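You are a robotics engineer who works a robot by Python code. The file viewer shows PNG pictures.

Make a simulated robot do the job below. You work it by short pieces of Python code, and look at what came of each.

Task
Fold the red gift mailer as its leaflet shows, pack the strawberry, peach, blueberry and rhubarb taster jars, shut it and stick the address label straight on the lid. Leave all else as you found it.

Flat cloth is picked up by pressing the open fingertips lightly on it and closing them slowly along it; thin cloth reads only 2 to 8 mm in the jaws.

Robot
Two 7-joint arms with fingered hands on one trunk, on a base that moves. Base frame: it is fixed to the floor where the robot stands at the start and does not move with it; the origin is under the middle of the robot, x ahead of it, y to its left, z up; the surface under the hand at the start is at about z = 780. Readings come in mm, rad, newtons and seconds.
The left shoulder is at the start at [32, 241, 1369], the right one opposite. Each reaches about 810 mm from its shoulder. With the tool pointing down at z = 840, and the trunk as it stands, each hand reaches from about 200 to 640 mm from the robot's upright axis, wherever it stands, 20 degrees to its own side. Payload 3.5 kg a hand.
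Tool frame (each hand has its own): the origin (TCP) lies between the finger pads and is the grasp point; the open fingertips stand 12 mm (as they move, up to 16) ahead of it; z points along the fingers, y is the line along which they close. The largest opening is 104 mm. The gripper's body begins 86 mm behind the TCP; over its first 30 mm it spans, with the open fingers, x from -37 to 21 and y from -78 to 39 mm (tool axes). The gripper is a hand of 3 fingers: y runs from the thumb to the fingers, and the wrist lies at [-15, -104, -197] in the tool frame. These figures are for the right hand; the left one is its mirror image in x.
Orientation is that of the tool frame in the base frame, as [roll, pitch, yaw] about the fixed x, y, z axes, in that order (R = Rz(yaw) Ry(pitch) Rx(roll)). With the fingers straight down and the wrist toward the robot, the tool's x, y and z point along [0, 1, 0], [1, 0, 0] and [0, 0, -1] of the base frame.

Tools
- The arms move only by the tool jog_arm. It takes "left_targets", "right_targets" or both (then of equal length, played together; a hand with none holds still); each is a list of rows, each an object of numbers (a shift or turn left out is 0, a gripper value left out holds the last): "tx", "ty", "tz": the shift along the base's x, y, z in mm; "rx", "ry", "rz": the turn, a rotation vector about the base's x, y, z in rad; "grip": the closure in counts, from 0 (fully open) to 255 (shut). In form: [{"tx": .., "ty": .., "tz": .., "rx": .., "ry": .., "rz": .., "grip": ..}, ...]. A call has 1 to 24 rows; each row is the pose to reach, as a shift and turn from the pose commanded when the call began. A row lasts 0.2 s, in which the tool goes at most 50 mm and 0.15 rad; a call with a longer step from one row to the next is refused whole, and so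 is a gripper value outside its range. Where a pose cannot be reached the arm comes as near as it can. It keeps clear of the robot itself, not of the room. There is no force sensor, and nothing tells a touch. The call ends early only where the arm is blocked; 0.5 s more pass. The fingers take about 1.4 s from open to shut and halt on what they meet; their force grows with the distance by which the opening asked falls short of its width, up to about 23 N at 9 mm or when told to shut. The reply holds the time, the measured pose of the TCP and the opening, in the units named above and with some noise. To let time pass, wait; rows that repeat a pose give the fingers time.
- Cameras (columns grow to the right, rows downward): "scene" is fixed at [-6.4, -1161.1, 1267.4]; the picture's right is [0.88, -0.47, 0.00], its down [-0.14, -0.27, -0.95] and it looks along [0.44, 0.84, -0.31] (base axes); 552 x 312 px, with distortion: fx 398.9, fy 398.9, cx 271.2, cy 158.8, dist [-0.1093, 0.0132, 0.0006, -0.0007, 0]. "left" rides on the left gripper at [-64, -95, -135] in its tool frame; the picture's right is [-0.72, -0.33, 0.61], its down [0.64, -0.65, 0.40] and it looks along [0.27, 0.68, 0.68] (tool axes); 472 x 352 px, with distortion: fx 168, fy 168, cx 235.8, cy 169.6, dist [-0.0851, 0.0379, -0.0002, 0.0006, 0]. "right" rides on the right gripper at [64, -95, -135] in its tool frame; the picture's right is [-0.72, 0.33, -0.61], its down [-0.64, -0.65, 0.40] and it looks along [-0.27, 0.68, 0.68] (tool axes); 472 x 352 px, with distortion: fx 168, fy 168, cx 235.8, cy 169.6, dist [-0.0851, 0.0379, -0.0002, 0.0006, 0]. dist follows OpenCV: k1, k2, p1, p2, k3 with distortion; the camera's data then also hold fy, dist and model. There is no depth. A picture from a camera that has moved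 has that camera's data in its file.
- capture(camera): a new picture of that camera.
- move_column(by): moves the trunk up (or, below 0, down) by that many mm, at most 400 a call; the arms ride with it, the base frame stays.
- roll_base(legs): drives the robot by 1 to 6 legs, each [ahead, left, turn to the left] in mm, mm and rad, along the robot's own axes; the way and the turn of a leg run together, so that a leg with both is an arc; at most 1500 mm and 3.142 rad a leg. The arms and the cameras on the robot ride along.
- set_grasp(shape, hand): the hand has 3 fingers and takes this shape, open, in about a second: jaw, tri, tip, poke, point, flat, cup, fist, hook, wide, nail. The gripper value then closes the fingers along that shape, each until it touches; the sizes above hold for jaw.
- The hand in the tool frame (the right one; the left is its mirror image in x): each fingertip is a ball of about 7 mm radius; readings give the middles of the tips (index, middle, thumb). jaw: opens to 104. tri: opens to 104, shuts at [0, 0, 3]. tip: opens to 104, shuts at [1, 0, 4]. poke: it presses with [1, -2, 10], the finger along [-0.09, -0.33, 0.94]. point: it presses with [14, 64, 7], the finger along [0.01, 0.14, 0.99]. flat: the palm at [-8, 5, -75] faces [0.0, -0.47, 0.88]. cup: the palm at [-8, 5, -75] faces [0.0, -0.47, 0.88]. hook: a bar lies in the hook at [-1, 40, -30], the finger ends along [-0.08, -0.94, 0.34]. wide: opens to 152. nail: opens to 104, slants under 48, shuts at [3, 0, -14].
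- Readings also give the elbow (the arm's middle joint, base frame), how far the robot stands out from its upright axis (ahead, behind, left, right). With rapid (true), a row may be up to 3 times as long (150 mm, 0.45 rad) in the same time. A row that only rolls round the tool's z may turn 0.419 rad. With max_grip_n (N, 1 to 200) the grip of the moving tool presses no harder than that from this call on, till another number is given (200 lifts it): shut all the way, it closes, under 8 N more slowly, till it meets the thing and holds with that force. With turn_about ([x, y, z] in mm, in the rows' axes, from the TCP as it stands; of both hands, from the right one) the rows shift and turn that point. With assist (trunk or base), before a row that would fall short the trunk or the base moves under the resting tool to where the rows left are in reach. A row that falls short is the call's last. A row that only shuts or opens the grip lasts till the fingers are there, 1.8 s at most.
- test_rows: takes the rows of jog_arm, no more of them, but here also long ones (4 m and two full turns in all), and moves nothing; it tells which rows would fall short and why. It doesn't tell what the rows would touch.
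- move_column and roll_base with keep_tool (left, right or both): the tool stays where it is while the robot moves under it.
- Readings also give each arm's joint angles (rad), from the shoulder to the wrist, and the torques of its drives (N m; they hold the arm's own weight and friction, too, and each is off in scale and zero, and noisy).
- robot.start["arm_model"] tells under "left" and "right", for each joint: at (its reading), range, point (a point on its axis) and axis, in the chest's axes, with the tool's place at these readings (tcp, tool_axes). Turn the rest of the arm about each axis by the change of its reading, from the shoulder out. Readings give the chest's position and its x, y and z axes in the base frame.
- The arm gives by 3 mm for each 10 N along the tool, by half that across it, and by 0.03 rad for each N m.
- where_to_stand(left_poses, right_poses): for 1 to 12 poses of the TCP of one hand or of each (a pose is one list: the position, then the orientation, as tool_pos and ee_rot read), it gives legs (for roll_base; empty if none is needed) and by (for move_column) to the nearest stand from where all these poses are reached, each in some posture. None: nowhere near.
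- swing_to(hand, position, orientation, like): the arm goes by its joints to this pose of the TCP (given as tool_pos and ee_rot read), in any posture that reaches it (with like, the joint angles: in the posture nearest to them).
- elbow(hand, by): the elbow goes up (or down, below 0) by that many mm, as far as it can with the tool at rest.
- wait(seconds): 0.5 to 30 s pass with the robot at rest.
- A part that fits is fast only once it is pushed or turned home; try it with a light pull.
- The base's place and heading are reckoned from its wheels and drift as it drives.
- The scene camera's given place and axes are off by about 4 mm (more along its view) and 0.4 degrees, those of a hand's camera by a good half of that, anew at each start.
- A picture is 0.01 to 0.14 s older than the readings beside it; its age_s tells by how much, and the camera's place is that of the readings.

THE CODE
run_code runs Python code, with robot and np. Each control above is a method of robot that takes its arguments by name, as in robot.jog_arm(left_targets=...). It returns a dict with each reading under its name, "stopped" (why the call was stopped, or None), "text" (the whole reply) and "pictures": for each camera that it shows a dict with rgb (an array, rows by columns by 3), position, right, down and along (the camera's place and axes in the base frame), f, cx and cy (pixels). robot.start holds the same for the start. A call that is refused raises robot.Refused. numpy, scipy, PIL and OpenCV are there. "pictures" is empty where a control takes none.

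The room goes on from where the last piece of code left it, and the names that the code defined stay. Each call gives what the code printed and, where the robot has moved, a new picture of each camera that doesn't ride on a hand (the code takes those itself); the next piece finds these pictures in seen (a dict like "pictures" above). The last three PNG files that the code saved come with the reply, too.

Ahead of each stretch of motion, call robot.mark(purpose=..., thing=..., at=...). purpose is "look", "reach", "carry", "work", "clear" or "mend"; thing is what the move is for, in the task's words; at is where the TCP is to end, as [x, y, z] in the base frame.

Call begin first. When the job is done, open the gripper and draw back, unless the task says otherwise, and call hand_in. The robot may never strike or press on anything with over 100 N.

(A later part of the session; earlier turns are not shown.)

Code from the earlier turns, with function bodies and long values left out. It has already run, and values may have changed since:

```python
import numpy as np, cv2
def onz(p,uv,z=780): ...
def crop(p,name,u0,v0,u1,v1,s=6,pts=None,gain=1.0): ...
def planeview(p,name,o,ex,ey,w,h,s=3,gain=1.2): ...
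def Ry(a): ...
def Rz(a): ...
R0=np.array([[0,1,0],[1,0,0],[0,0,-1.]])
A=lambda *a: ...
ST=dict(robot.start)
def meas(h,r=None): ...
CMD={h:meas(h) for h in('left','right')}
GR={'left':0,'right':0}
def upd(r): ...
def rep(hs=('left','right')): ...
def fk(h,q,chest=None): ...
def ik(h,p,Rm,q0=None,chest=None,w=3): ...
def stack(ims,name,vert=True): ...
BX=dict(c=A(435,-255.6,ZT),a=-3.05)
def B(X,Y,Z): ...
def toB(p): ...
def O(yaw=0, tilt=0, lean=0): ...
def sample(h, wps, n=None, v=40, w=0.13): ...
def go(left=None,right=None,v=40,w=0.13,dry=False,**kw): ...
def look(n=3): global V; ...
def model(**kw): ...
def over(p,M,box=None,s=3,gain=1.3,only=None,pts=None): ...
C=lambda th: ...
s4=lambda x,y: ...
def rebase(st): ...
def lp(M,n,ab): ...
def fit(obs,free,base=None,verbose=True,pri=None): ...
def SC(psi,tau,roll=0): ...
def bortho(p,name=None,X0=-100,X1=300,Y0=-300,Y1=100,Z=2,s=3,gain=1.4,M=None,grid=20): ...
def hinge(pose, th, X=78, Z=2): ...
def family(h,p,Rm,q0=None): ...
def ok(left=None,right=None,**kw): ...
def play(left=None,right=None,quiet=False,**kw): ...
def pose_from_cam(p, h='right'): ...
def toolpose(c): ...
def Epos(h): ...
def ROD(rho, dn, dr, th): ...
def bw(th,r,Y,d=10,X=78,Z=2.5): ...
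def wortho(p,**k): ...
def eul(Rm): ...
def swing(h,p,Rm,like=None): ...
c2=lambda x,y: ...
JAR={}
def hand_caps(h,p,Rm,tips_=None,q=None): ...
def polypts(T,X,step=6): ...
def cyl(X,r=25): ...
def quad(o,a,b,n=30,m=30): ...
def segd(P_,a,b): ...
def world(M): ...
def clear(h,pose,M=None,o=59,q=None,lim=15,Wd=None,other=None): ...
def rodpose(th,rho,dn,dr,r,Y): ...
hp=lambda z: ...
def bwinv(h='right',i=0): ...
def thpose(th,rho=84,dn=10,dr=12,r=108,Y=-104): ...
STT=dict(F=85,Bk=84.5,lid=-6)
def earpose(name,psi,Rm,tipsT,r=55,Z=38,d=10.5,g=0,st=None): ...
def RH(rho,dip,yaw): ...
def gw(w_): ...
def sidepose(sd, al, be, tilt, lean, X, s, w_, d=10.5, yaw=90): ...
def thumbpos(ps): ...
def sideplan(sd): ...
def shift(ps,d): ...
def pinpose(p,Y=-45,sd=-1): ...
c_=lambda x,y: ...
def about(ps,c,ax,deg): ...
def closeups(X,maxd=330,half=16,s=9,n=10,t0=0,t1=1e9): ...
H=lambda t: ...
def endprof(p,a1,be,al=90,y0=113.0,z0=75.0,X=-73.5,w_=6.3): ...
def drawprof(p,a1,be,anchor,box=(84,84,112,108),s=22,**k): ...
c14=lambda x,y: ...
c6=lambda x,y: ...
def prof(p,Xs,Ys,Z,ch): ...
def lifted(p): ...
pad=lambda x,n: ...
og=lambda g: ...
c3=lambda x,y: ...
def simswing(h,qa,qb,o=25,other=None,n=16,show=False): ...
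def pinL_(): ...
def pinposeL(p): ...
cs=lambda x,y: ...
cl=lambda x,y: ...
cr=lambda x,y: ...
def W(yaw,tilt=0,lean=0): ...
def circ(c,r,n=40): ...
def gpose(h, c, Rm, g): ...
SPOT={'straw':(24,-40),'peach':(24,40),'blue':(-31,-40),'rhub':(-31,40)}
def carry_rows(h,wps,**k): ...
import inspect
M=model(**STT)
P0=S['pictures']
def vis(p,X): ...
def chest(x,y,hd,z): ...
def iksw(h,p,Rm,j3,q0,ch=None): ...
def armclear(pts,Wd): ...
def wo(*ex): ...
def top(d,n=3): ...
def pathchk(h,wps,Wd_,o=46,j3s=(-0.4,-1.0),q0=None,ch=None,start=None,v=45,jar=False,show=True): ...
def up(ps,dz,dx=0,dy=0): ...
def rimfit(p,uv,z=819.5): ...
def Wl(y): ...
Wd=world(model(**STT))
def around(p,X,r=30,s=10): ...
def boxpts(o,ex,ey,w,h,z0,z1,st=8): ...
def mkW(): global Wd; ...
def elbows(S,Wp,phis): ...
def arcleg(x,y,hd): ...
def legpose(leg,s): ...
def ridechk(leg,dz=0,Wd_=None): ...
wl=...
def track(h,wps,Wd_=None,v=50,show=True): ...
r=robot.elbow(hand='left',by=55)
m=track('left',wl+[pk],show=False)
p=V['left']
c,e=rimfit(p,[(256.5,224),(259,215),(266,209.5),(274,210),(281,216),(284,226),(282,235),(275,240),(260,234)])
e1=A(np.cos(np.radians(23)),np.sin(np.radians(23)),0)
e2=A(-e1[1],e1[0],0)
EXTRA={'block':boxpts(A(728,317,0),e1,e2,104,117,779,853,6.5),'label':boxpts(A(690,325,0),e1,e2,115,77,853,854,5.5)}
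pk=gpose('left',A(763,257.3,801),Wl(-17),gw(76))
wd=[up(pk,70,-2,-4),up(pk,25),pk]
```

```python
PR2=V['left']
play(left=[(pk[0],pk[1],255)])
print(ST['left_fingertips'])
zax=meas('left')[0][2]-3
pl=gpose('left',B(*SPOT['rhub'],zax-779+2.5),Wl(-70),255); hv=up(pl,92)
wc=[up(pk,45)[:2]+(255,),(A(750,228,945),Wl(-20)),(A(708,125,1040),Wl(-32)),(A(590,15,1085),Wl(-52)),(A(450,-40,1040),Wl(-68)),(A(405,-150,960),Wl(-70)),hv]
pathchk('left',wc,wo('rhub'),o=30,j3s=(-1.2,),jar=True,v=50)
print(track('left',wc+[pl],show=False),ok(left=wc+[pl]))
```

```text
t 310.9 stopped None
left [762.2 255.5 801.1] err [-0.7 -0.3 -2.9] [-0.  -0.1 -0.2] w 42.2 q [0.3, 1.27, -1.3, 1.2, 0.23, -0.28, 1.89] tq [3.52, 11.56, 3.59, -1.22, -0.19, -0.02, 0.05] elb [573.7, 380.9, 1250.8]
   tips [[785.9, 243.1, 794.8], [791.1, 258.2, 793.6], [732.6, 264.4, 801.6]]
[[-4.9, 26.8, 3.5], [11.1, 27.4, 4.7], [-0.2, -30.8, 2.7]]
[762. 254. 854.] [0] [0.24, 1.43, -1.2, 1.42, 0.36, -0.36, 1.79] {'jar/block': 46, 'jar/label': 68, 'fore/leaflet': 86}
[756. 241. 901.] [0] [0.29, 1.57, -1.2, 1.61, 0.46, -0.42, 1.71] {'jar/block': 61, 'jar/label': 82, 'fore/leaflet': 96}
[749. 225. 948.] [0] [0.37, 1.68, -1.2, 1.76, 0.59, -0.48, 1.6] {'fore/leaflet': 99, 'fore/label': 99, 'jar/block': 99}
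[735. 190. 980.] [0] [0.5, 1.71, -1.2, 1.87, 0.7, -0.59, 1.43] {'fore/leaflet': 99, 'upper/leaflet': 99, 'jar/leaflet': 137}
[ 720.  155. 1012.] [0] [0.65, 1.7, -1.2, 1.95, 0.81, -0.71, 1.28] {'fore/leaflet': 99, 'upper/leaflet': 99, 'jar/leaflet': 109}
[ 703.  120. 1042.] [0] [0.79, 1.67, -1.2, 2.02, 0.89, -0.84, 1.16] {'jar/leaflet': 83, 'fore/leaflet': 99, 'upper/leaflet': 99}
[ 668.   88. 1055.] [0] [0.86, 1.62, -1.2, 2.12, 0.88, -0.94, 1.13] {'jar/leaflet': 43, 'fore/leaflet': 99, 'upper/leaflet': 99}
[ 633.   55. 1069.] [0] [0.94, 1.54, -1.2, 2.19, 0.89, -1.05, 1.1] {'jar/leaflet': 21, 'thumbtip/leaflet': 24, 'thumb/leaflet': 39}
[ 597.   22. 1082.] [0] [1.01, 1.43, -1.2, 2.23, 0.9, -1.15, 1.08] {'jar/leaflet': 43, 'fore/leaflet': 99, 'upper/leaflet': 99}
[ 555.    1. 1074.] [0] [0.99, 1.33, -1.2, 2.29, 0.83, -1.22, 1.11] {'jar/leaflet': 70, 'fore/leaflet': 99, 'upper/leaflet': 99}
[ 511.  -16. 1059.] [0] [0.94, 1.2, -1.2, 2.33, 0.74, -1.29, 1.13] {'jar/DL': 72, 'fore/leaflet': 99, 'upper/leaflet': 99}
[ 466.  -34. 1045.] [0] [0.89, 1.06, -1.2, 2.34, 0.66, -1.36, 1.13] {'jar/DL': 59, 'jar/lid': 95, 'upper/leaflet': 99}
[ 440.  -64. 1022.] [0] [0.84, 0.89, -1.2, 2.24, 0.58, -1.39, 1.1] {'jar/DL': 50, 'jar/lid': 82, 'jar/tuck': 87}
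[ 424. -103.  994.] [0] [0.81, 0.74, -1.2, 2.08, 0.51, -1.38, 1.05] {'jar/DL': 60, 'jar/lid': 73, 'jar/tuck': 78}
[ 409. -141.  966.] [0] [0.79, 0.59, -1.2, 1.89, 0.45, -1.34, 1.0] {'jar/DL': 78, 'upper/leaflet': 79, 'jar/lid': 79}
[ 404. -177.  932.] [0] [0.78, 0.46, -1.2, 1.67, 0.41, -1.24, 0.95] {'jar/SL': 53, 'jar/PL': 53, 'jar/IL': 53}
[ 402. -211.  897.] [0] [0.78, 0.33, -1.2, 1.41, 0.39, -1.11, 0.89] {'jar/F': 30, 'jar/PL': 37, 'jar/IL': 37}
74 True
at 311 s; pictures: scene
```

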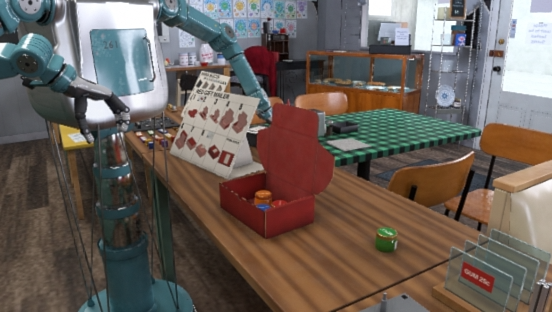

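```python
wc=[up(pk,45)[:2]+(255,),(A(750,228,945),Wl(-20)),(A(712,110,1052),Wl(-32)),(A(595,2,1095),Wl(-52)),(A(450,-40,1040),Wl(-68)),(A(405,-150,960),Wl(-70)),hv]
if track('left',wc+[pl],show=False)>55 and ok(left=wc+[pl]):
    robot.mark(purpose='carry',thing='rhubarb jar',at=[float(x) for x in pl[0]])
    S_=[up(pk,8)[:2]+(255,)]
    old=CMD['left']; CMD['left']=S_[0][:2]; S_+=sample('left',wc,v=42); CMD['left']=old
    print(len(S_))
    play(left=S_)
    look(3)
    cc=sum([circ(B(*SPOT[k],43),24.5,16) for k in ['straw','peach','blue']],[])+circ(meas('left')[0]+A(0,0,-22),24.5,16)
    stack([over(V['left'],M,s=3,box=(100,30,440,352),only=['base','SL','SR','F','lid','DL','DR'],pts=cc),over(V['right'],M,s=6,box=(170,100,320,250),only=['base','SL','SR','F','lid','DL','DR'],pts=cc)],'a.png',False)
    print(ST['left_fingertips'])
```

```text
22
t 316.4 stopped None
left [ 400.7 -210.5  896.6] err [-1.2  0.6  0. ] [0.  0.2 0.1] w 38.0 q [0.79, 0.33, -1.22, 1.4, 0.39, -1.1, 0.91] tq [12.07, -0.63, 4.88, 2.92, -0.27, 0.53, -0.06] elb [484.0, 130.1, 1150.4]
   tips [[404.2, -237.2, 889.5], [419.9, -230.6, 889.3], [389.9, -181.5, 897.2]]
[[-5.8, 26.9, 4.3], [11.2, 26.1, 4.5], [-0.2, -30.8, 2.7]]
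at 316 s; pictures: scene, a.png
```

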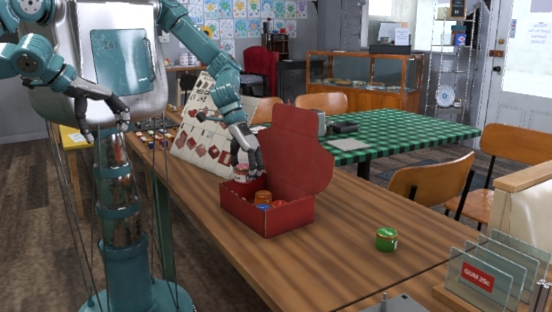

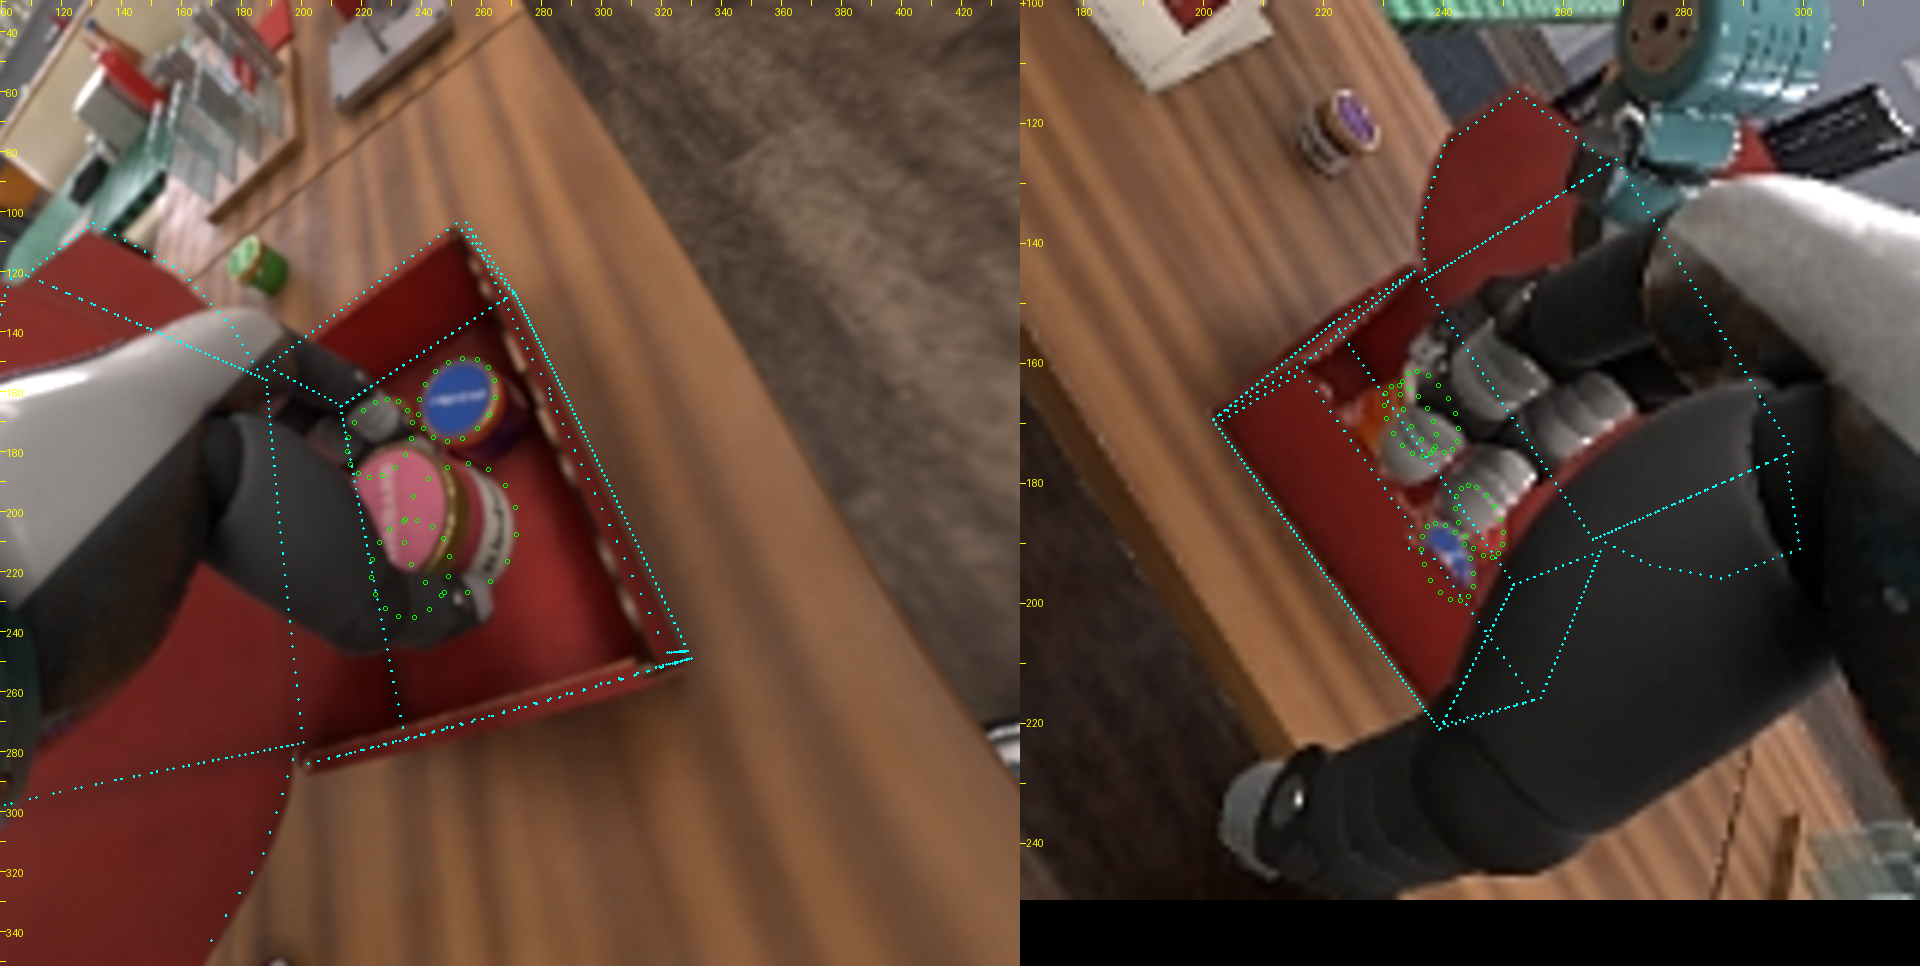

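```python
pl=shift(pl,(0.5,1,0))
play(left=[up(pl,60),up(pl,28),up(pl,8),up(pl,-0.5)],quiet=True); rep(['left'])
robot.mark(purpose='clear',thing='rhubarb jar',at=[float(x) for x in up(pl,110)[0]])
play(left=[up(pl,-0.5)[:2]+(gw(60),)],quiet=True)
go(left=[up(pl,110)[:2]+(gw(60),)])
JAR['rhub']=B(*SPOT['rhub'],43); mkW()
look(3)
cc=sum([circ(B(*SPOT[k],43),24.5,16) for k in SPOT],[])
stack([over(V['left'],M,s=3,box=(100,30,440,352),only=['base'],pts=cc),over(V['scene'],M,s=6,box=(200,100,350,250),only=['base'])],'a.png',False)
```

```text
t 317.8 stopped None
left [ 402.3 -212.   804.2] err [-0.  -1.9  0.1] [-0.3  0.  -0.1] w 37.8 q [0.72, 0.2, -1.26, 1.02, 0.32, -0.8, 0.9] tq [8.99, -0.54, 3.05, 2.11, -0.13, 0.37, 0.0] elb [443.3, 120.9, 1131.5]
   tips [[405.8, -238.7, 797.3], [421.5, -232.2, 797.1], [391.6, -183.0, 804.6]]
t 320.1 stopped None
left [ 404.  -208.7  911.5] err [ 1.7  1.4 -3.1] [-0.1 -0.   0.1] w 61.8 q [0.81, 0.36, -1.22, 1.47, 0.42, -1.14, 0.92] tq [11.46, -0.9, 4.6, 2.62, -0.25, 0.36, -0.07] elb [492.1, 133.1, 1157.9]
   tips [[411.1, -245.5, 904.0], [427.1, -240.2, 904.5], [389.7, -171.6, 912.6]]
at 320 s; pictures: scene, a.png
```

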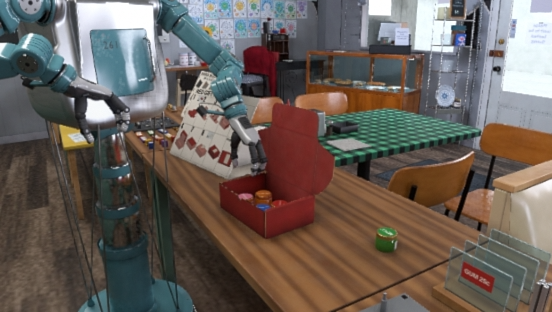

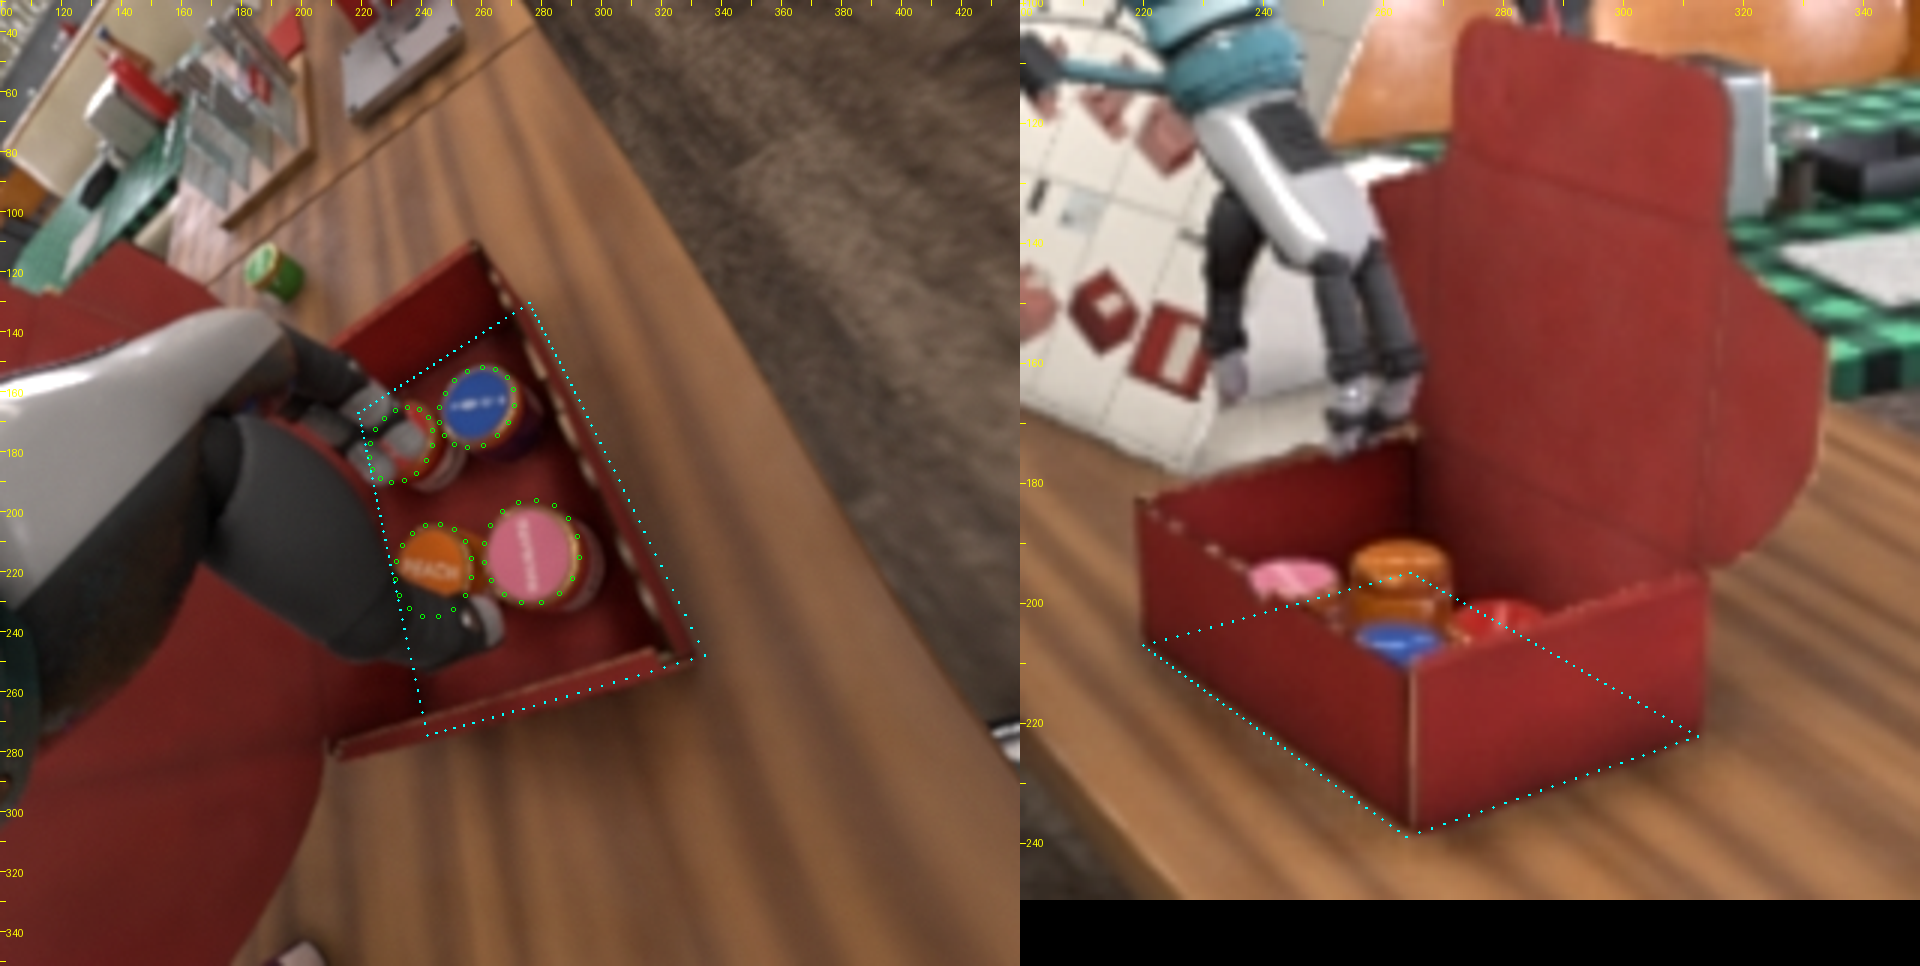

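```python
M=model(**STT)
for n in ['lid','DL','DR','tuck','Bk','F','IL','PL','SL']:
    print(n,np.round([toB(x) for x in M[n][1]],1).tolist())
a=A(453,48,780); b=A(352,458,780); t=A(600,86,1040)
ex=(a-b)/np.linalg.norm(a-b); ey=(a-t)/np.linalg.norm(a-t)
o=t+(b-a)
planeview(P0['left'],'a.png',o+ey*150,ex,ey,430,160,s=4,gain=1.2)
planeview(P0['right'],'b.png',o+ey*150+ex*230,ex,ey,200,160,s=5,gain=1.2)
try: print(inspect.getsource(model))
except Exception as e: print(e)
```

```text
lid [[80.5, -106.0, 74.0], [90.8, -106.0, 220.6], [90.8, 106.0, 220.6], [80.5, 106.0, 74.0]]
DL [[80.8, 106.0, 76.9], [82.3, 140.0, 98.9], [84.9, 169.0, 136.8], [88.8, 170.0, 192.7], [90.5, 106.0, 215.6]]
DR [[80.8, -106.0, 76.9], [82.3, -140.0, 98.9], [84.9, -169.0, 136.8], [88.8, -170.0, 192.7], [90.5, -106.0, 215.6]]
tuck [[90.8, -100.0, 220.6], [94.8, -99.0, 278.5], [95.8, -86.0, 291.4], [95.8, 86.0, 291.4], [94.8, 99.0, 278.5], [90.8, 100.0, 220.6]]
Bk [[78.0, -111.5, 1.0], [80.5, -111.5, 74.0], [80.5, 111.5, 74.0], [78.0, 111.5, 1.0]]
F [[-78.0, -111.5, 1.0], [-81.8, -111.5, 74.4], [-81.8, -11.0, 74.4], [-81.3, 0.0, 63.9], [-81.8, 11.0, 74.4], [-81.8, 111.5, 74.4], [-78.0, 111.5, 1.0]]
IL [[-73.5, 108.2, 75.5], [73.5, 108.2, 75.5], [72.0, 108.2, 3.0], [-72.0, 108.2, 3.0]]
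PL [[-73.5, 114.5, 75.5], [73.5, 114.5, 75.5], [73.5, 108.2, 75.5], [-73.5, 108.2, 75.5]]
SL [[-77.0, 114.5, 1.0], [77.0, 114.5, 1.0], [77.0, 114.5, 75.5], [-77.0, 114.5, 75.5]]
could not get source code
at 320 s; pictures: a.png, b.png
```

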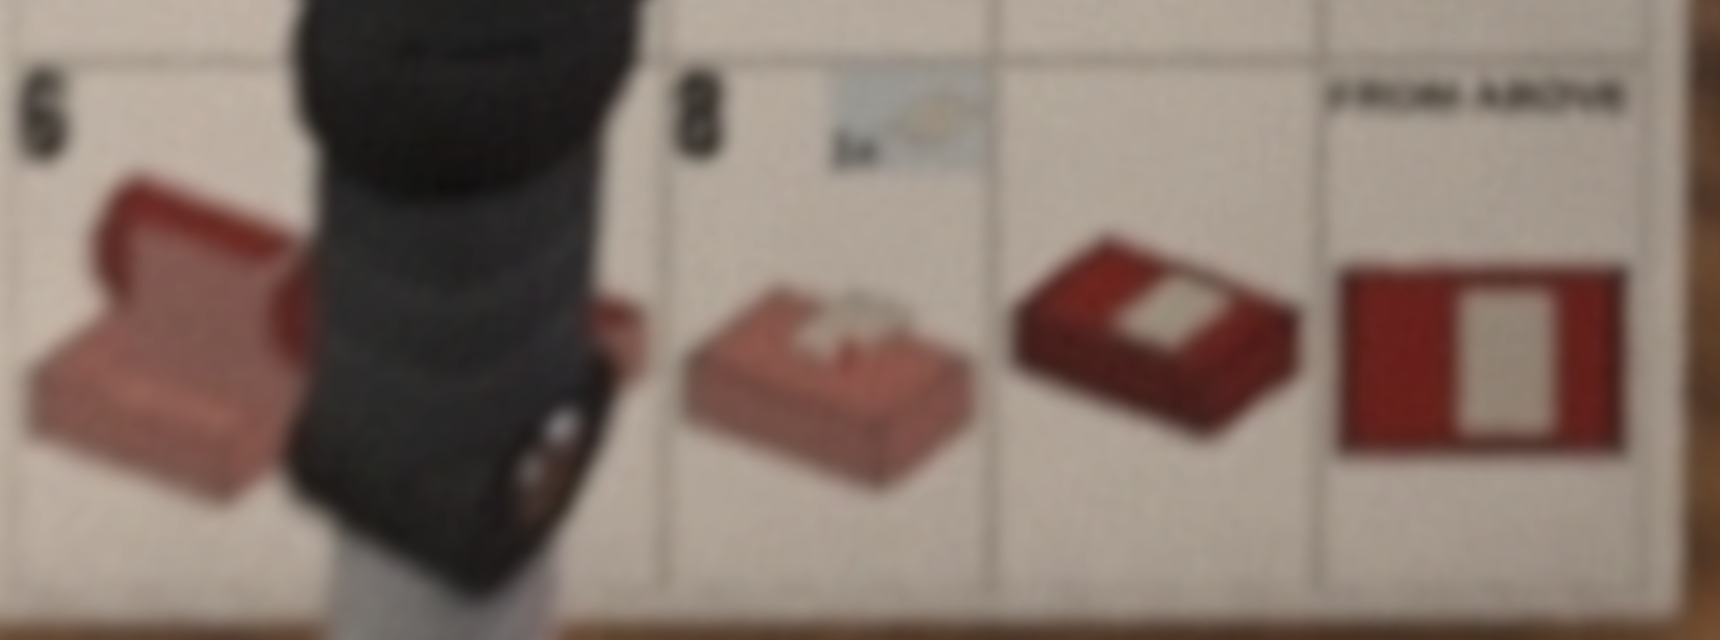

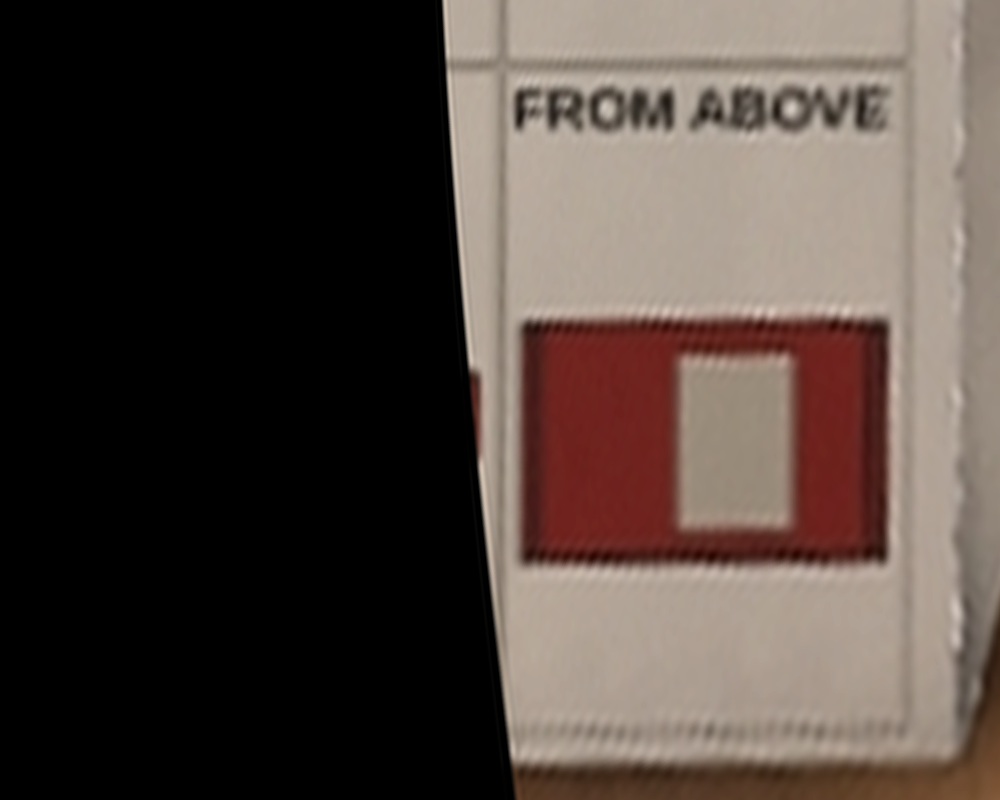

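```python
LH=dict(X=80.5,Z=75.,L=150.,w=106.)
EY=A(0,1,0)
def laxes(th): c,s=np.cos(np.radians(th)),np.sin(np.radians(th)); return A(-c,0,s),A(-s,0,-c)
def cs(a): return np.cos(np.radians(a)),np.sin(np.radians(a))
def lidpt(th,s,Y,d=0): es,ed=laxes(th); return A(LH['X'],Y,LH['Z'])+s*es+d*ed
def dust(h,th,ph):
    sg=1 if h=='left' else -1; es,ed=laxes(th); c,s=cs(ph); return sg*EY*c+ed*s,-sg*EY*s+ed*c
def dustpt(h,th,ph,s,d,n=0):
    sg=1 if h=='left' else -1; u,m=dust(h,th,ph); return lidpt(th,s,sg*LH['w'])+d*u+n*m
def tuckax(th,ph): es,ed=laxes(th); c,s=cs(ph); return es*c+ed*s,ed*c-es*s
def tuckpt(th,ph,a,Y,n=0): u,m=tuckax(th,ph); return lidpt(th,LH['L'],Y)+a*u+n*m
def frame(y,z): 
    z=z/np.linalg.norm(z); y=y-z*(y@z); y=y/np.linalg.norm(y); return Rz(BX['a'])@np.c_[np.cross(y,z),y,z]
def pinch(h,X,Rm,g,back=0): return (B(*X)-Rm@A(-1.5 if h=='right' else 1.5,0,3.5+back),Rm,g)
def dpin(h,ph,lead,g,th=94,s=104,d=47,io=30,back=0):
    u,m=dust(h,th,ph+lead); es,ed=laxes(th); c,sn=cs(io)
    return pinch(h,dustpt(h,th,ph,s,d),frame(m,-es*c-u*sn),g,back)
def tpin(ph,lead,g,th=94,a=54,Y=-35,io=40,back=0):
    u,m=tuckax(th,ph+lead); c,sn=cs(io)
    return pinch('right',tuckpt(th,ph,a,Y),frame(m,-u*c+EY*sn),g,back)
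def mdl(th=94,dl=0,dr=0,tk=0,**kw):
    s_={**STT,**kw}; return model(**{**s_,'lid':90-th+90-s_['Bk'],'DL':dl,'DR':dr,'tuck':tk})
def Wm(M_):
    W_=world(M_); W_.update(EXTRA); return W_
def seq(h,poses,q,ch,start,Ms=None,every=1,o=None):
    old=CMD[h],GR[h]; prev=start
    for i,ps in enumerate(poses):
        CMD[h]=prev[:2]; emax=0
        for x in sample(h,[ps],v=40,w=0.15):
            q,e,pts=ik(h,x[0],x[1],q,ch); emax=max(emax,e)
        d={}
        if Ms is not None and Ms[i] is not None:
            W_=Wm(Ms[i]); d={**clear(h,ps,None,o=og(ps[2]),Wd=W_,lim=30),**armclear(pts,W_)}; d=top({k:v for k,v in sorted(d.items(),key=lambda x:x[1]) if v<45},5)
        cp,cR=ch or (np.array(ST['chest position']),np.array(ST['chest axes']).T)
        print(h[0],i,round(emax),q.round(2).tolist(),'wr',((pts[5]-cp)@cR).round(),'el',((pts[3]-cp)@cR).round(),d); prev=ps
    CMD[h],GR[h]=old; return q
print([np.round(toB(x),1) for x in mdl(30,95,95,100)['tuck'][1]],tuckpt(30,100,71,0))
st=(*B(-375,0,0)[:2],7.5,1360); ch=chest(*st); print(st)
x0,y0,h0=ST['robot x, y, heading']
def ride(ps,st): Rr=Rz(st[2]-np.degrees(h0)); return (Rr@(ps[0]-A(x0,y0,0))+A(st[0],st[1],0),Rr@ps[1])
for h in ['left','right']:
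    P_=[dpin(h,0,25,gw(40),back=70),dpin(h,0,25,gw(40)),dpin(h,30,10,255),dpin(h,60,5,255),dpin(h,92,0,255),dpin(h,62,5,gw(25)),dpin(h,60,5,gw(30),back=50)]
    Ms=[mdl(94,a,a) for a in [0,0,30,60,92,60,58]]
    if h=='right':
        P_+=[tpin(0,15,gw(40),back=50),tpin(0,15,gw(40)),tpin(40,5,255,th=90),tpin(80,0,255,th=86),tpin(110,0,255,th=84),tpin(78,0,gw(25),th=90,back=40)]
        Ms+=[mdl(t,58,58,a) for t,a in [(94,0),(94,0),(90,40),(86,80),(84,110),(92,78)]]
    seq(h,P_,np.array(ST[h+'_joint angles']),ch,ride(meas(h),st),Ms)
```

```text
[array([ -46.8, -100. ,  147.5]), array([-66.6, -99. ,  93. ]), array([-71. , -86. ,  80.7]), array([-71. ,  86. ,  80.7]), array([-66.6,  99. ,  93. ]), array([-46.8, 100. , 147.5])] [-73.7   0.   83.3]
(np.float64(68.83843235154723), np.float64(-305.7752665411311), 7.5, 1360)
l 0 0 [1.09, 0.65, -1.19, 1.15, 2.01, -1.61, -2.46] wr [ 514.  309. -144.] el [ 252.  402. -108.] {}
l 1 0 [1.05, 0.48, -1.23, 0.9, 1.96, -1.55, -2.59] wr [ 527.  277. -205.] el [ 268.  355. -132.] {'thumb/DL': 11, 'midtip/DL': 12, 'thumbtip/DL': 13, 'idxtip/DL': 19, 'idx/DL': 20}
l 2 0 [0.93, 0.68, -1.2, 1.31, 1.95, -1.26, -2.24] wr [ 469.  282. -203.] el [ 228.  410. -141.] {'thumbtip/DL': -3, 'midtip/DL': -3, 'idxtip/DL': 0, 'idx/DL': 1, 'thumb/DL': 3}
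l 3 0 [0.84, 0.84, -1.24, 1.71, 1.68, -0.81, -1.63] wr [ 393.  262. -201.] el [ 191.  447. -142.] {'thumbtip/DL': -3, 'midtip/DL': -2, 'idxtip/DL': -1, 'idx/DL': 0, 'thumb/DL': 4}
l 4 0 [0.65, 0.78, -1.13, 1.97, 0.84, -0.77, -0.63] wr [ 330.  206. -199.] el [ 170.  434. -178.] {'thumbtip/DL': -2, 'idxtip/DL': -2, 'idx/DL': -1, 'midtip/DL': -1, 'thumb/DL': 5}
l 5 0 [0.73, 0.82, -1.1, 1.74, 1.57, -0.86, -1.56] wr [ 387.  259. -201.] el [ 180.  443. -159.] {'thumbtip/DL': 8, 'thumb/DL': 10, 'midtip/DL': 11, 'idxtip/DL': 13, 'idx/DL': 13}
l 6 0 [0.76, 0.92, -1.07, 1.89, 1.62, -0.91, -1.51] wr [ 371.  272. -157.] el [ 170.  466. -137.] {'thumbtip/DL': 27}
r 0 0 [0.86, 0.5, -0.66, 1.14, -1.51, 1.86, 0.75] wr [ 514. -309. -144.] el [ 241. -371. -161.] {}
r 1 0 [0.87, 0.37, -0.73, 0.89, -1.6, 1.76, 0.59] wr [ 527. -277. -205.] el [ 254. -331. -170.] {'thumb/DR': 11, 'midtip/DR': 12, 'thumbtip/DR': 13, 'idxtip/DR': 19, 'idx/DR': 20}
r 2 0 [0.65, 0.5, -0.63, 1.31, -1.6, 1.57, 0.95] wr [ 469. -282. -203.] el [ 204. -370. -203.] {'thumbtip/DR': -3, 'midtip/DR': -3, 'idxtip/DR': 0, 'idx/DR': 1, 'thumb/DR': 3}
r 3 0 [0.41, 0.57, -0.55, 1.71, -1.81, 1.26, 1.47] wr [ 393. -262. -201.] el [ 146. -390. -231.] {'thumbtip/DR': -2, 'midtip/DR': -2, 'idxtip/DR': -1, 'idx/DR': 0, 'thumb/DR': 4}
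r 4 0 [0.23, 0.45, -0.52, 1.96, -2.36, 1.15, 2.08] wr [ 330. -206. -199.] el [ 106. -360. -265.] {'thumbtip/DR': -2, 'midtip/DR': -2, 'idxtip/DR': -1, 'idx/DR': -1, 'thumb/DR': 5}
r 5 0 [0.37, 0.54, -0.5, 1.74, -1.87, 1.28, 1.51] wr [ 387. -259. -201.] el [ 139. -383. -239.] {'thumbtip/DR': 8, 'thumb/DR': 10, 'midtip/DR': 11, 'idxtip/DR': 13, 'idx/DR': 13}
r 6 0 [0.37, 0.62, -0.45, 1.89, -1.8, 1.36, 1.59] wr [ 371. -272. -157.] el [ 135. -404. -227.] {'thumbtip/DR': 27}
r 7 0 [1.01, 0.28, -0.7, 1.21, -1.57, 1.94, 0.52] wr [ 523. -186.  -64.] el [ 281. -306. -138.] {'thumbtip/tuck': 26, 'idxtip/tuck': 28}
r 8 0 [1.01, 0.19, -0.76, 1.07, -1.63, 1.86, 0.43] wr [ 531. -154. -102.] el [ 284. -278. -143.] {'thumb/tuck': 14, 'thumbtip/tuck': 16, 'idxtip/tuck': 16, 'idx/tuck': 18, 'midtip/tuck': 19}
r 9 0 [0.66, 0.47, -0.79, 1.93, -2.03, 1.52, 0.54] wr [ 370. -154. -111.] el [ 206. -358. -208.] {'idxtip/tuck': -4, 'idx/tuck': -3, 'midtip/tuck': -3, 'thumbtip/tuck': 1, 'idxprox/tuck': 4}
r 10 3 [-0.15, 0.19, -0.45, 2.18, -2.83, 1.1, -0.18] wr [ 237. -156. -220.] el [   1. -285. -299.] {'midtip/tuck': -6, 'idxtip/tuck': -5, 'idx/tuck': -4, 'idxprox/tuck': 0, 'thumbtip/tuck': 2}
r 11 0 [-0.29, 0.19, -0.47, 1.82, -2.74, 0.15, -0.7] wr [ 199. -153. -349.] el [ -42. -284. -293.] {'idxtip/tuck': -6, 'midtip/tuck': -6, 'idx/tuck': -4, 'idxprox/tuck': -1, 'thumbtip/tuck': 2}
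r 12 0 [-0.22, 0.07, -0.28, 2.3, -2.77, 1.35, -0.3] wr [ 229. -179. -193.] el [ -19. -254. -300.] {'idxtip/tuck': 15, 'thumbtip/tuck': 19, 'idx/tuck': 22, 'midtip/tuck': 23}
at 320 s; pictures: none, as the robot has not moved
```

```python
def tpin(ph,lead,g,th=94,a=52,Y=-45,io=55,back=0):
    u,m=tuckax(th,ph+lead); c,sn=cs(io)
    return pinch('right',tuckpt(th,ph,a,Y),frame(m,-u*c+EY*sn),g,back)
def touch(h,X,nb,Rm,gap=0,g=255):
    # closed hand: X box point on the mid-plane of the card, nb: push direction (box frame); tips' centre over X
    s=1 if h=='right' else -1; n=Rz(BX['a'])@nb
    T=np.array([[6*s,7,4],[-11*s,7,4],[0,-8,3]])@Rm.T; dd=T@n; wt=np.exp((dd-dd.max())/1.5); c=(T*wt[:,None]).sum(0)/wt.sum()
    c=c+n*(dd.max()-c@n)
    return (B(*X)-n*(8.5+gap)-c,Rm,g)
def sq(h,th,ph,gap=0,s=112,d=38,tilt=50,r0=-25):
    sg=1 if h=='left' else -1; u,m=dust(h,th,ph)
    Rm=Rz(BX['a'])@Ry(-(r0+94-th))@Rz(-sg*90)@Ry(-tilt)@R0
    return touch(h,dustpt(h,th,ph,s,d),m,Rm,gap)
def ltop(th,gap=0,s=62,Y=5,R_=None): return touch('left',lidpt(th,s,Y),laxes(th)[1],O(-65,12,0) if R_ is None else R_,gap)
def tpush(th,ph,gap=0,a=36,Y=-10,R_=None): return touch('right',tuckpt(th,ph,a,Y),tuckax(th,ph)[1],O(58,48,0) if R_ is None else R_,gap)
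st=(*B(-385,0,0)[:2],7.5,1360); ch=chest(*st); print(st)
for h in ['left','right']:
    P_=[dpin(h,0,25,gw(40),back=70),dpin(h,0,25,gw(40)),dpin(h,92,0,255),dpin(h,60,5,gw(30),back=50)]
    Ms=[None]*4
    if h=='right':
        P_+=[tpin(0,20,gw(40),back=50),tpin(0,20,gw(40)),tpin(40,5,255,th=92),tpin(80,0,255,th=90),tpin(110,0,255,th=88),tpin(78,0,gw(25),th=92,back=40)]
        Ms+=[mdl(t,58,58,a) for t,a in [(94,0),(94,0),(92,40),(90,80),(88,110),(92,78)]]
    P_+=[sq(h,92,58,gap=15),sq(h,90,96),sq(h,60,96),sq(h,31,96),sq(h,31,96,gap=20)]
    Ms+=[mdl(t,a,a,77) for t,a in [(92,58),(90,96),(60,96),(31,96),(31,90)]]
    if h=='left': P_+=[ltop(31,15),ltop(22),ltop(0)]; Ms+=[mdl(31,90,90,77),mdl(22,90,90,102),mdl(0,90,90,88)]
    else: P_+=[tpush(31,77,15),tpush(30,102),tpush(22,102)]; Ms+=[mdl(31,90,90,77),mdl(30,90,90,102),mdl(22,90,90,102)]
    seq(h,P_,np.array(ST[h+'_joint angles']),ch,ride(meas(h),st),Ms)
```

```text
(np.float64(58.923983737809124), np.float64(-307.0805284633316), 7.5, 1360)
l 0 0 [1.11, 0.61, -1.19, 1.07, 2.01, -1.63, -2.48] wr [ 524.  309. -144.] el [ 259.  393. -107.] {}
l 1 0 [1.07, 0.43, -1.23, 0.8, 1.96, -1.58, -2.63] wr [ 537.  277. -205.] el [ 275.  342. -129.] {}
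l 2 0 [0.66, 0.76, -1.12, 1.93, 0.87, -0.77, -0.67] wr [ 340.  206. -198.] el [ 175.  431. -178.] {}
l 3 0 [0.78, 0.9, -1.06, 1.85, 1.63, -0.93, -1.53] wr [ 381.  272. -156.] el [ 175.  461. -138.] {}
l 4 8 [0.87, 0.3, -0.85, 0.2, 2.39, -1.69, -1.78] wr [ 478.  371. -336.] el [ 258.  309. -175.] {'wrist/leaflet': 14, 'idxtip/DL': 15, 'fore/leaflet': 23, 'thumbtip/DL': 24, 'idx/DL': 24}
l 5 0 [0.63, 0.47, -0.81, 0.82, 2.42, -1.4, -1.64] wr [ 450.  337. -338.] el [ 201.  359. -212.] {'midtip/DL': 1, 'mid/DL': 1, 'idxtip/DL': 2, 'idx/DL': 9, 'thumbtip/DL': 11}
l 6 0 [0.36, 0.57, -0.7, 1.12, 2.37, -1.28, -2.17] wr [ 378.  337. -368.] el [ 134.  387. -240.] {'midtip/DL': 1, 'mid/DL': 1, 'idxtip/DL': 2, 'idx/DL': 9, 'thumbtip/DL': 11}
l 7 0 [0.24, 0.48, -0.62, 0.99, 2.3, -1.35, -2.84] wr [ 332.  337. -428.] el [ 109.  365. -261.] {'midtip/DL': 1, 'mid/DL': 1, 'idxtip/DL': 2, 'thumbtip/SL': 5, 'thumbtip/PL': 5}
l 8 0 [0.25, 0.5, -0.61, 0.94, 2.31, -1.4, -2.86] wr [ 331.  357. -430.] el [ 110.  371. -258.] {'idxtip/SL': 14, 'idxtip/PL': 14, 'idxtip/DL': 17, 'midtip/DL': 17, 'idxtip/FL': 18}
l 9 0 [0.54, 0.4, -0.98, 1.55, 0.95, -0.73, -0.42] wr [ 377.  138. -263.] el [ 182.  336. -238.] {'thumbtip/lid': 16, 'idxtip/lid': 19, 'thumb/lid': 24, 'midtip/lid': 27, 'idx/lid': 29}
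l 10 0 [0.5, 0.4, -0.99, 1.53, 0.93, -0.68, -0.44] wr [ 365.  137. -284.] el [ 171.  336. -245.] {'thumbtip/lid': 2, 'idxtip/lid': 4, 'midtip/lid': 10, 'thumb/lid': 11, 'idx/lid': 15}
l 11 0 [0.47, 0.39, -1.01, 1.49, 0.94, -0.62, -0.48] wr [ 355.  139. -307.] el [ 163.  334. -250.] {'thumbtip/lid': 1, 'idxtip/lid': 4, 'midtip/lid': 4, 'thumb/lid': 15, 'idx/lid': 16}
r 0 0 [0.9, 0.48, -0.67, 1.07, -1.52, 1.87, 0.72] wr [ 524. -309. -144.] el [ 249. -363. -155.] {}
r 1 0 [0.91, 0.33, -0.74, 0.8, -1.61, 1.76, 0.54] wr [ 537. -277. -205.] el [ 264. -321. -161.] {}
r 2 0 [0.26, 0.45, -0.52, 1.93, -2.35, 1.14, 2.07] wr [ 340. -206. -199.] el [ 115. -358. -263.] {}
r 3 0 [0.4, 0.6, -0.46, 1.85, -1.79, 1.36, 1.57] wr [ 381. -272. -156.] el [ 143. -401. -226.] {}
r 4 0 [0.92, 0.34, -0.61, 1.15, -1.5, 1.89, 0.18] wr [ 528. -243. -106.] el [ 265. -326. -156.] {'thumbtip/tuck': 17, 'idxtip/tuck': 24, 'thumb/tuck': 27, 'idx/tuck': 29}
r 5 0 [0.94, 0.24, -0.66, 1.02, -1.56, 1.81, 0.12] wr [ 537. -202. -133.] el [ 273. -294. -157.] {'thumb/tuck': 13, 'thumbtip/tuck': 15, 'thumbbase/tuck': 15, 'idxtip/tuck': 15, 'idx/tuck': 16}
r 6 0 [0.62, 0.45, -0.64, 1.71, -1.79, 1.52, 0.13] wr [ 420. -202. -135.] el [ 201. -357. -213.] {'idxtip/tuck': -4, 'idx/tuck': -3, 'midtip/tuck': -3, 'thumbtip/tuck': 0, 'idxprox/tuck': 1}
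r 7 0 [0.23, 0.59, -0.67, 2.04, -2.31, 0.97, -0.13] wr [ 302. -202. -210.] el [ 101. -392. -249.] {'idxtip/tuck': -6, 'midtip/tuck': -6, 'idx/tuck': -5, 'idxprox/tuck': -1, 'thumbtip/tuck': 2}
r 8 0 [0.02, 0.55, -0.72, 1.85, -2.66, 0.29, -0.43] wr [ 254. -202. -316.] el [  46. -383. -266.] {'midtip/tuck': -6, 'idxtip/tuck': -5, 'idx/tuck': -4, 'idxprox/tuck': -1, 'thumbtip/tuck': 2}
r 9 0 [0.22, 0.72, -0.64, 2.11, -2.18, 0.98, -0.09] wr [ 294. -234. -194.] el [  94. -427. -227.] {'idxtip/tuck': 7, 'idx/tuck': 9, 'midtip/tuck': 11, 'thumbtip/tuck': 14, 'thumb/tuck': 22}
r 10 8 [0.85, 0.26, -0.42, 0.2, -1.16, 1.73, 1.38] wr [ 478. -370. -336.] el [ 258. -308. -175.] {'idxtip/DR': 15, 'thumbtip/DR': 24, 'idx/DR': 24, 'midtip/DR': 24, 'mid/DR': 28}
r 11 0 [0.54, 0.34, -0.38, 0.82, -1.12, 1.55, 1.61] wr [ 450. -337. -338.] el [ 190. -330. -234.] {'midtip/DR': 0, 'mid/DR': 1, 'idxtip/DR': 2, 'idx/DR': 9, 'thumbtip/DR': 11}
r 12 0 [0.25, 0.38, -0.29, 1.12, -1.15, 1.47, 1.1] wr [ 378. -337. -368.] el [ 117. -344. -268.] {'midtip/DR': 0, 'mid/DR': 1, 'idxtip/DR': 2, 'idx/DR': 9, 'thumbtip/DR': 11}
r 13 0 [0.16, 0.32, -0.24, 0.98, -1.2, 1.51, 0.41] wr [ 332. -337. -428.] el [  94. -329. -280.] {'midtip/DR': 0, 'mid/DR': 1, 'idxtip/DR': 2, 'thumbtip/SR': 5, 'thumbtip/PR': 5}
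r 14 0 [0.18, 0.35, -0.23, 0.94, -1.18, 1.55, 0.38] wr [ 331. -357. -430.] el [  98. -337. -277.] {'idxtip/SR': 14, 'idxtip/PR': 14, 'idxtip/DR': 17, 'midtip/DR': 17, 'idxtip/FR': 18}
r 15 0 [-0.4, 0.16, -0.28, 1.77, -1.37, 0.71, 1.26] wr [ 181. -202. -378.] el [ -71. -281. -286.] {'midtip/tuck': 19, 'thumbtip/tuck': 22, 'idxtip/tuck': 29}
r 16 0 [-0.31, 0.12, -0.25, 1.61, -1.32, 0.76, 1.18] wr [ 203. -202. -402.] el [ -46. -270. -294.] {'midtip/tuck': 4, 'mid/tuck': 9, 'thumbtip/tuck': 14, 'mid/lid': 15, 'idxtip/tuck': 17}
r 17 0 [-0.3, 0.09, -0.23, 1.51, -1.27, 0.81, 1.08] wr [ 199. -202. -424.] el [ -43. -261. -296.] {'midtip/tuck': 3, 'thumbtip/F': 6, 'mid/tuck': 6, 'mid/lid': 11, 'thumb/F': 13}
at 320 s; pictures: none, as the robot has not moved
```

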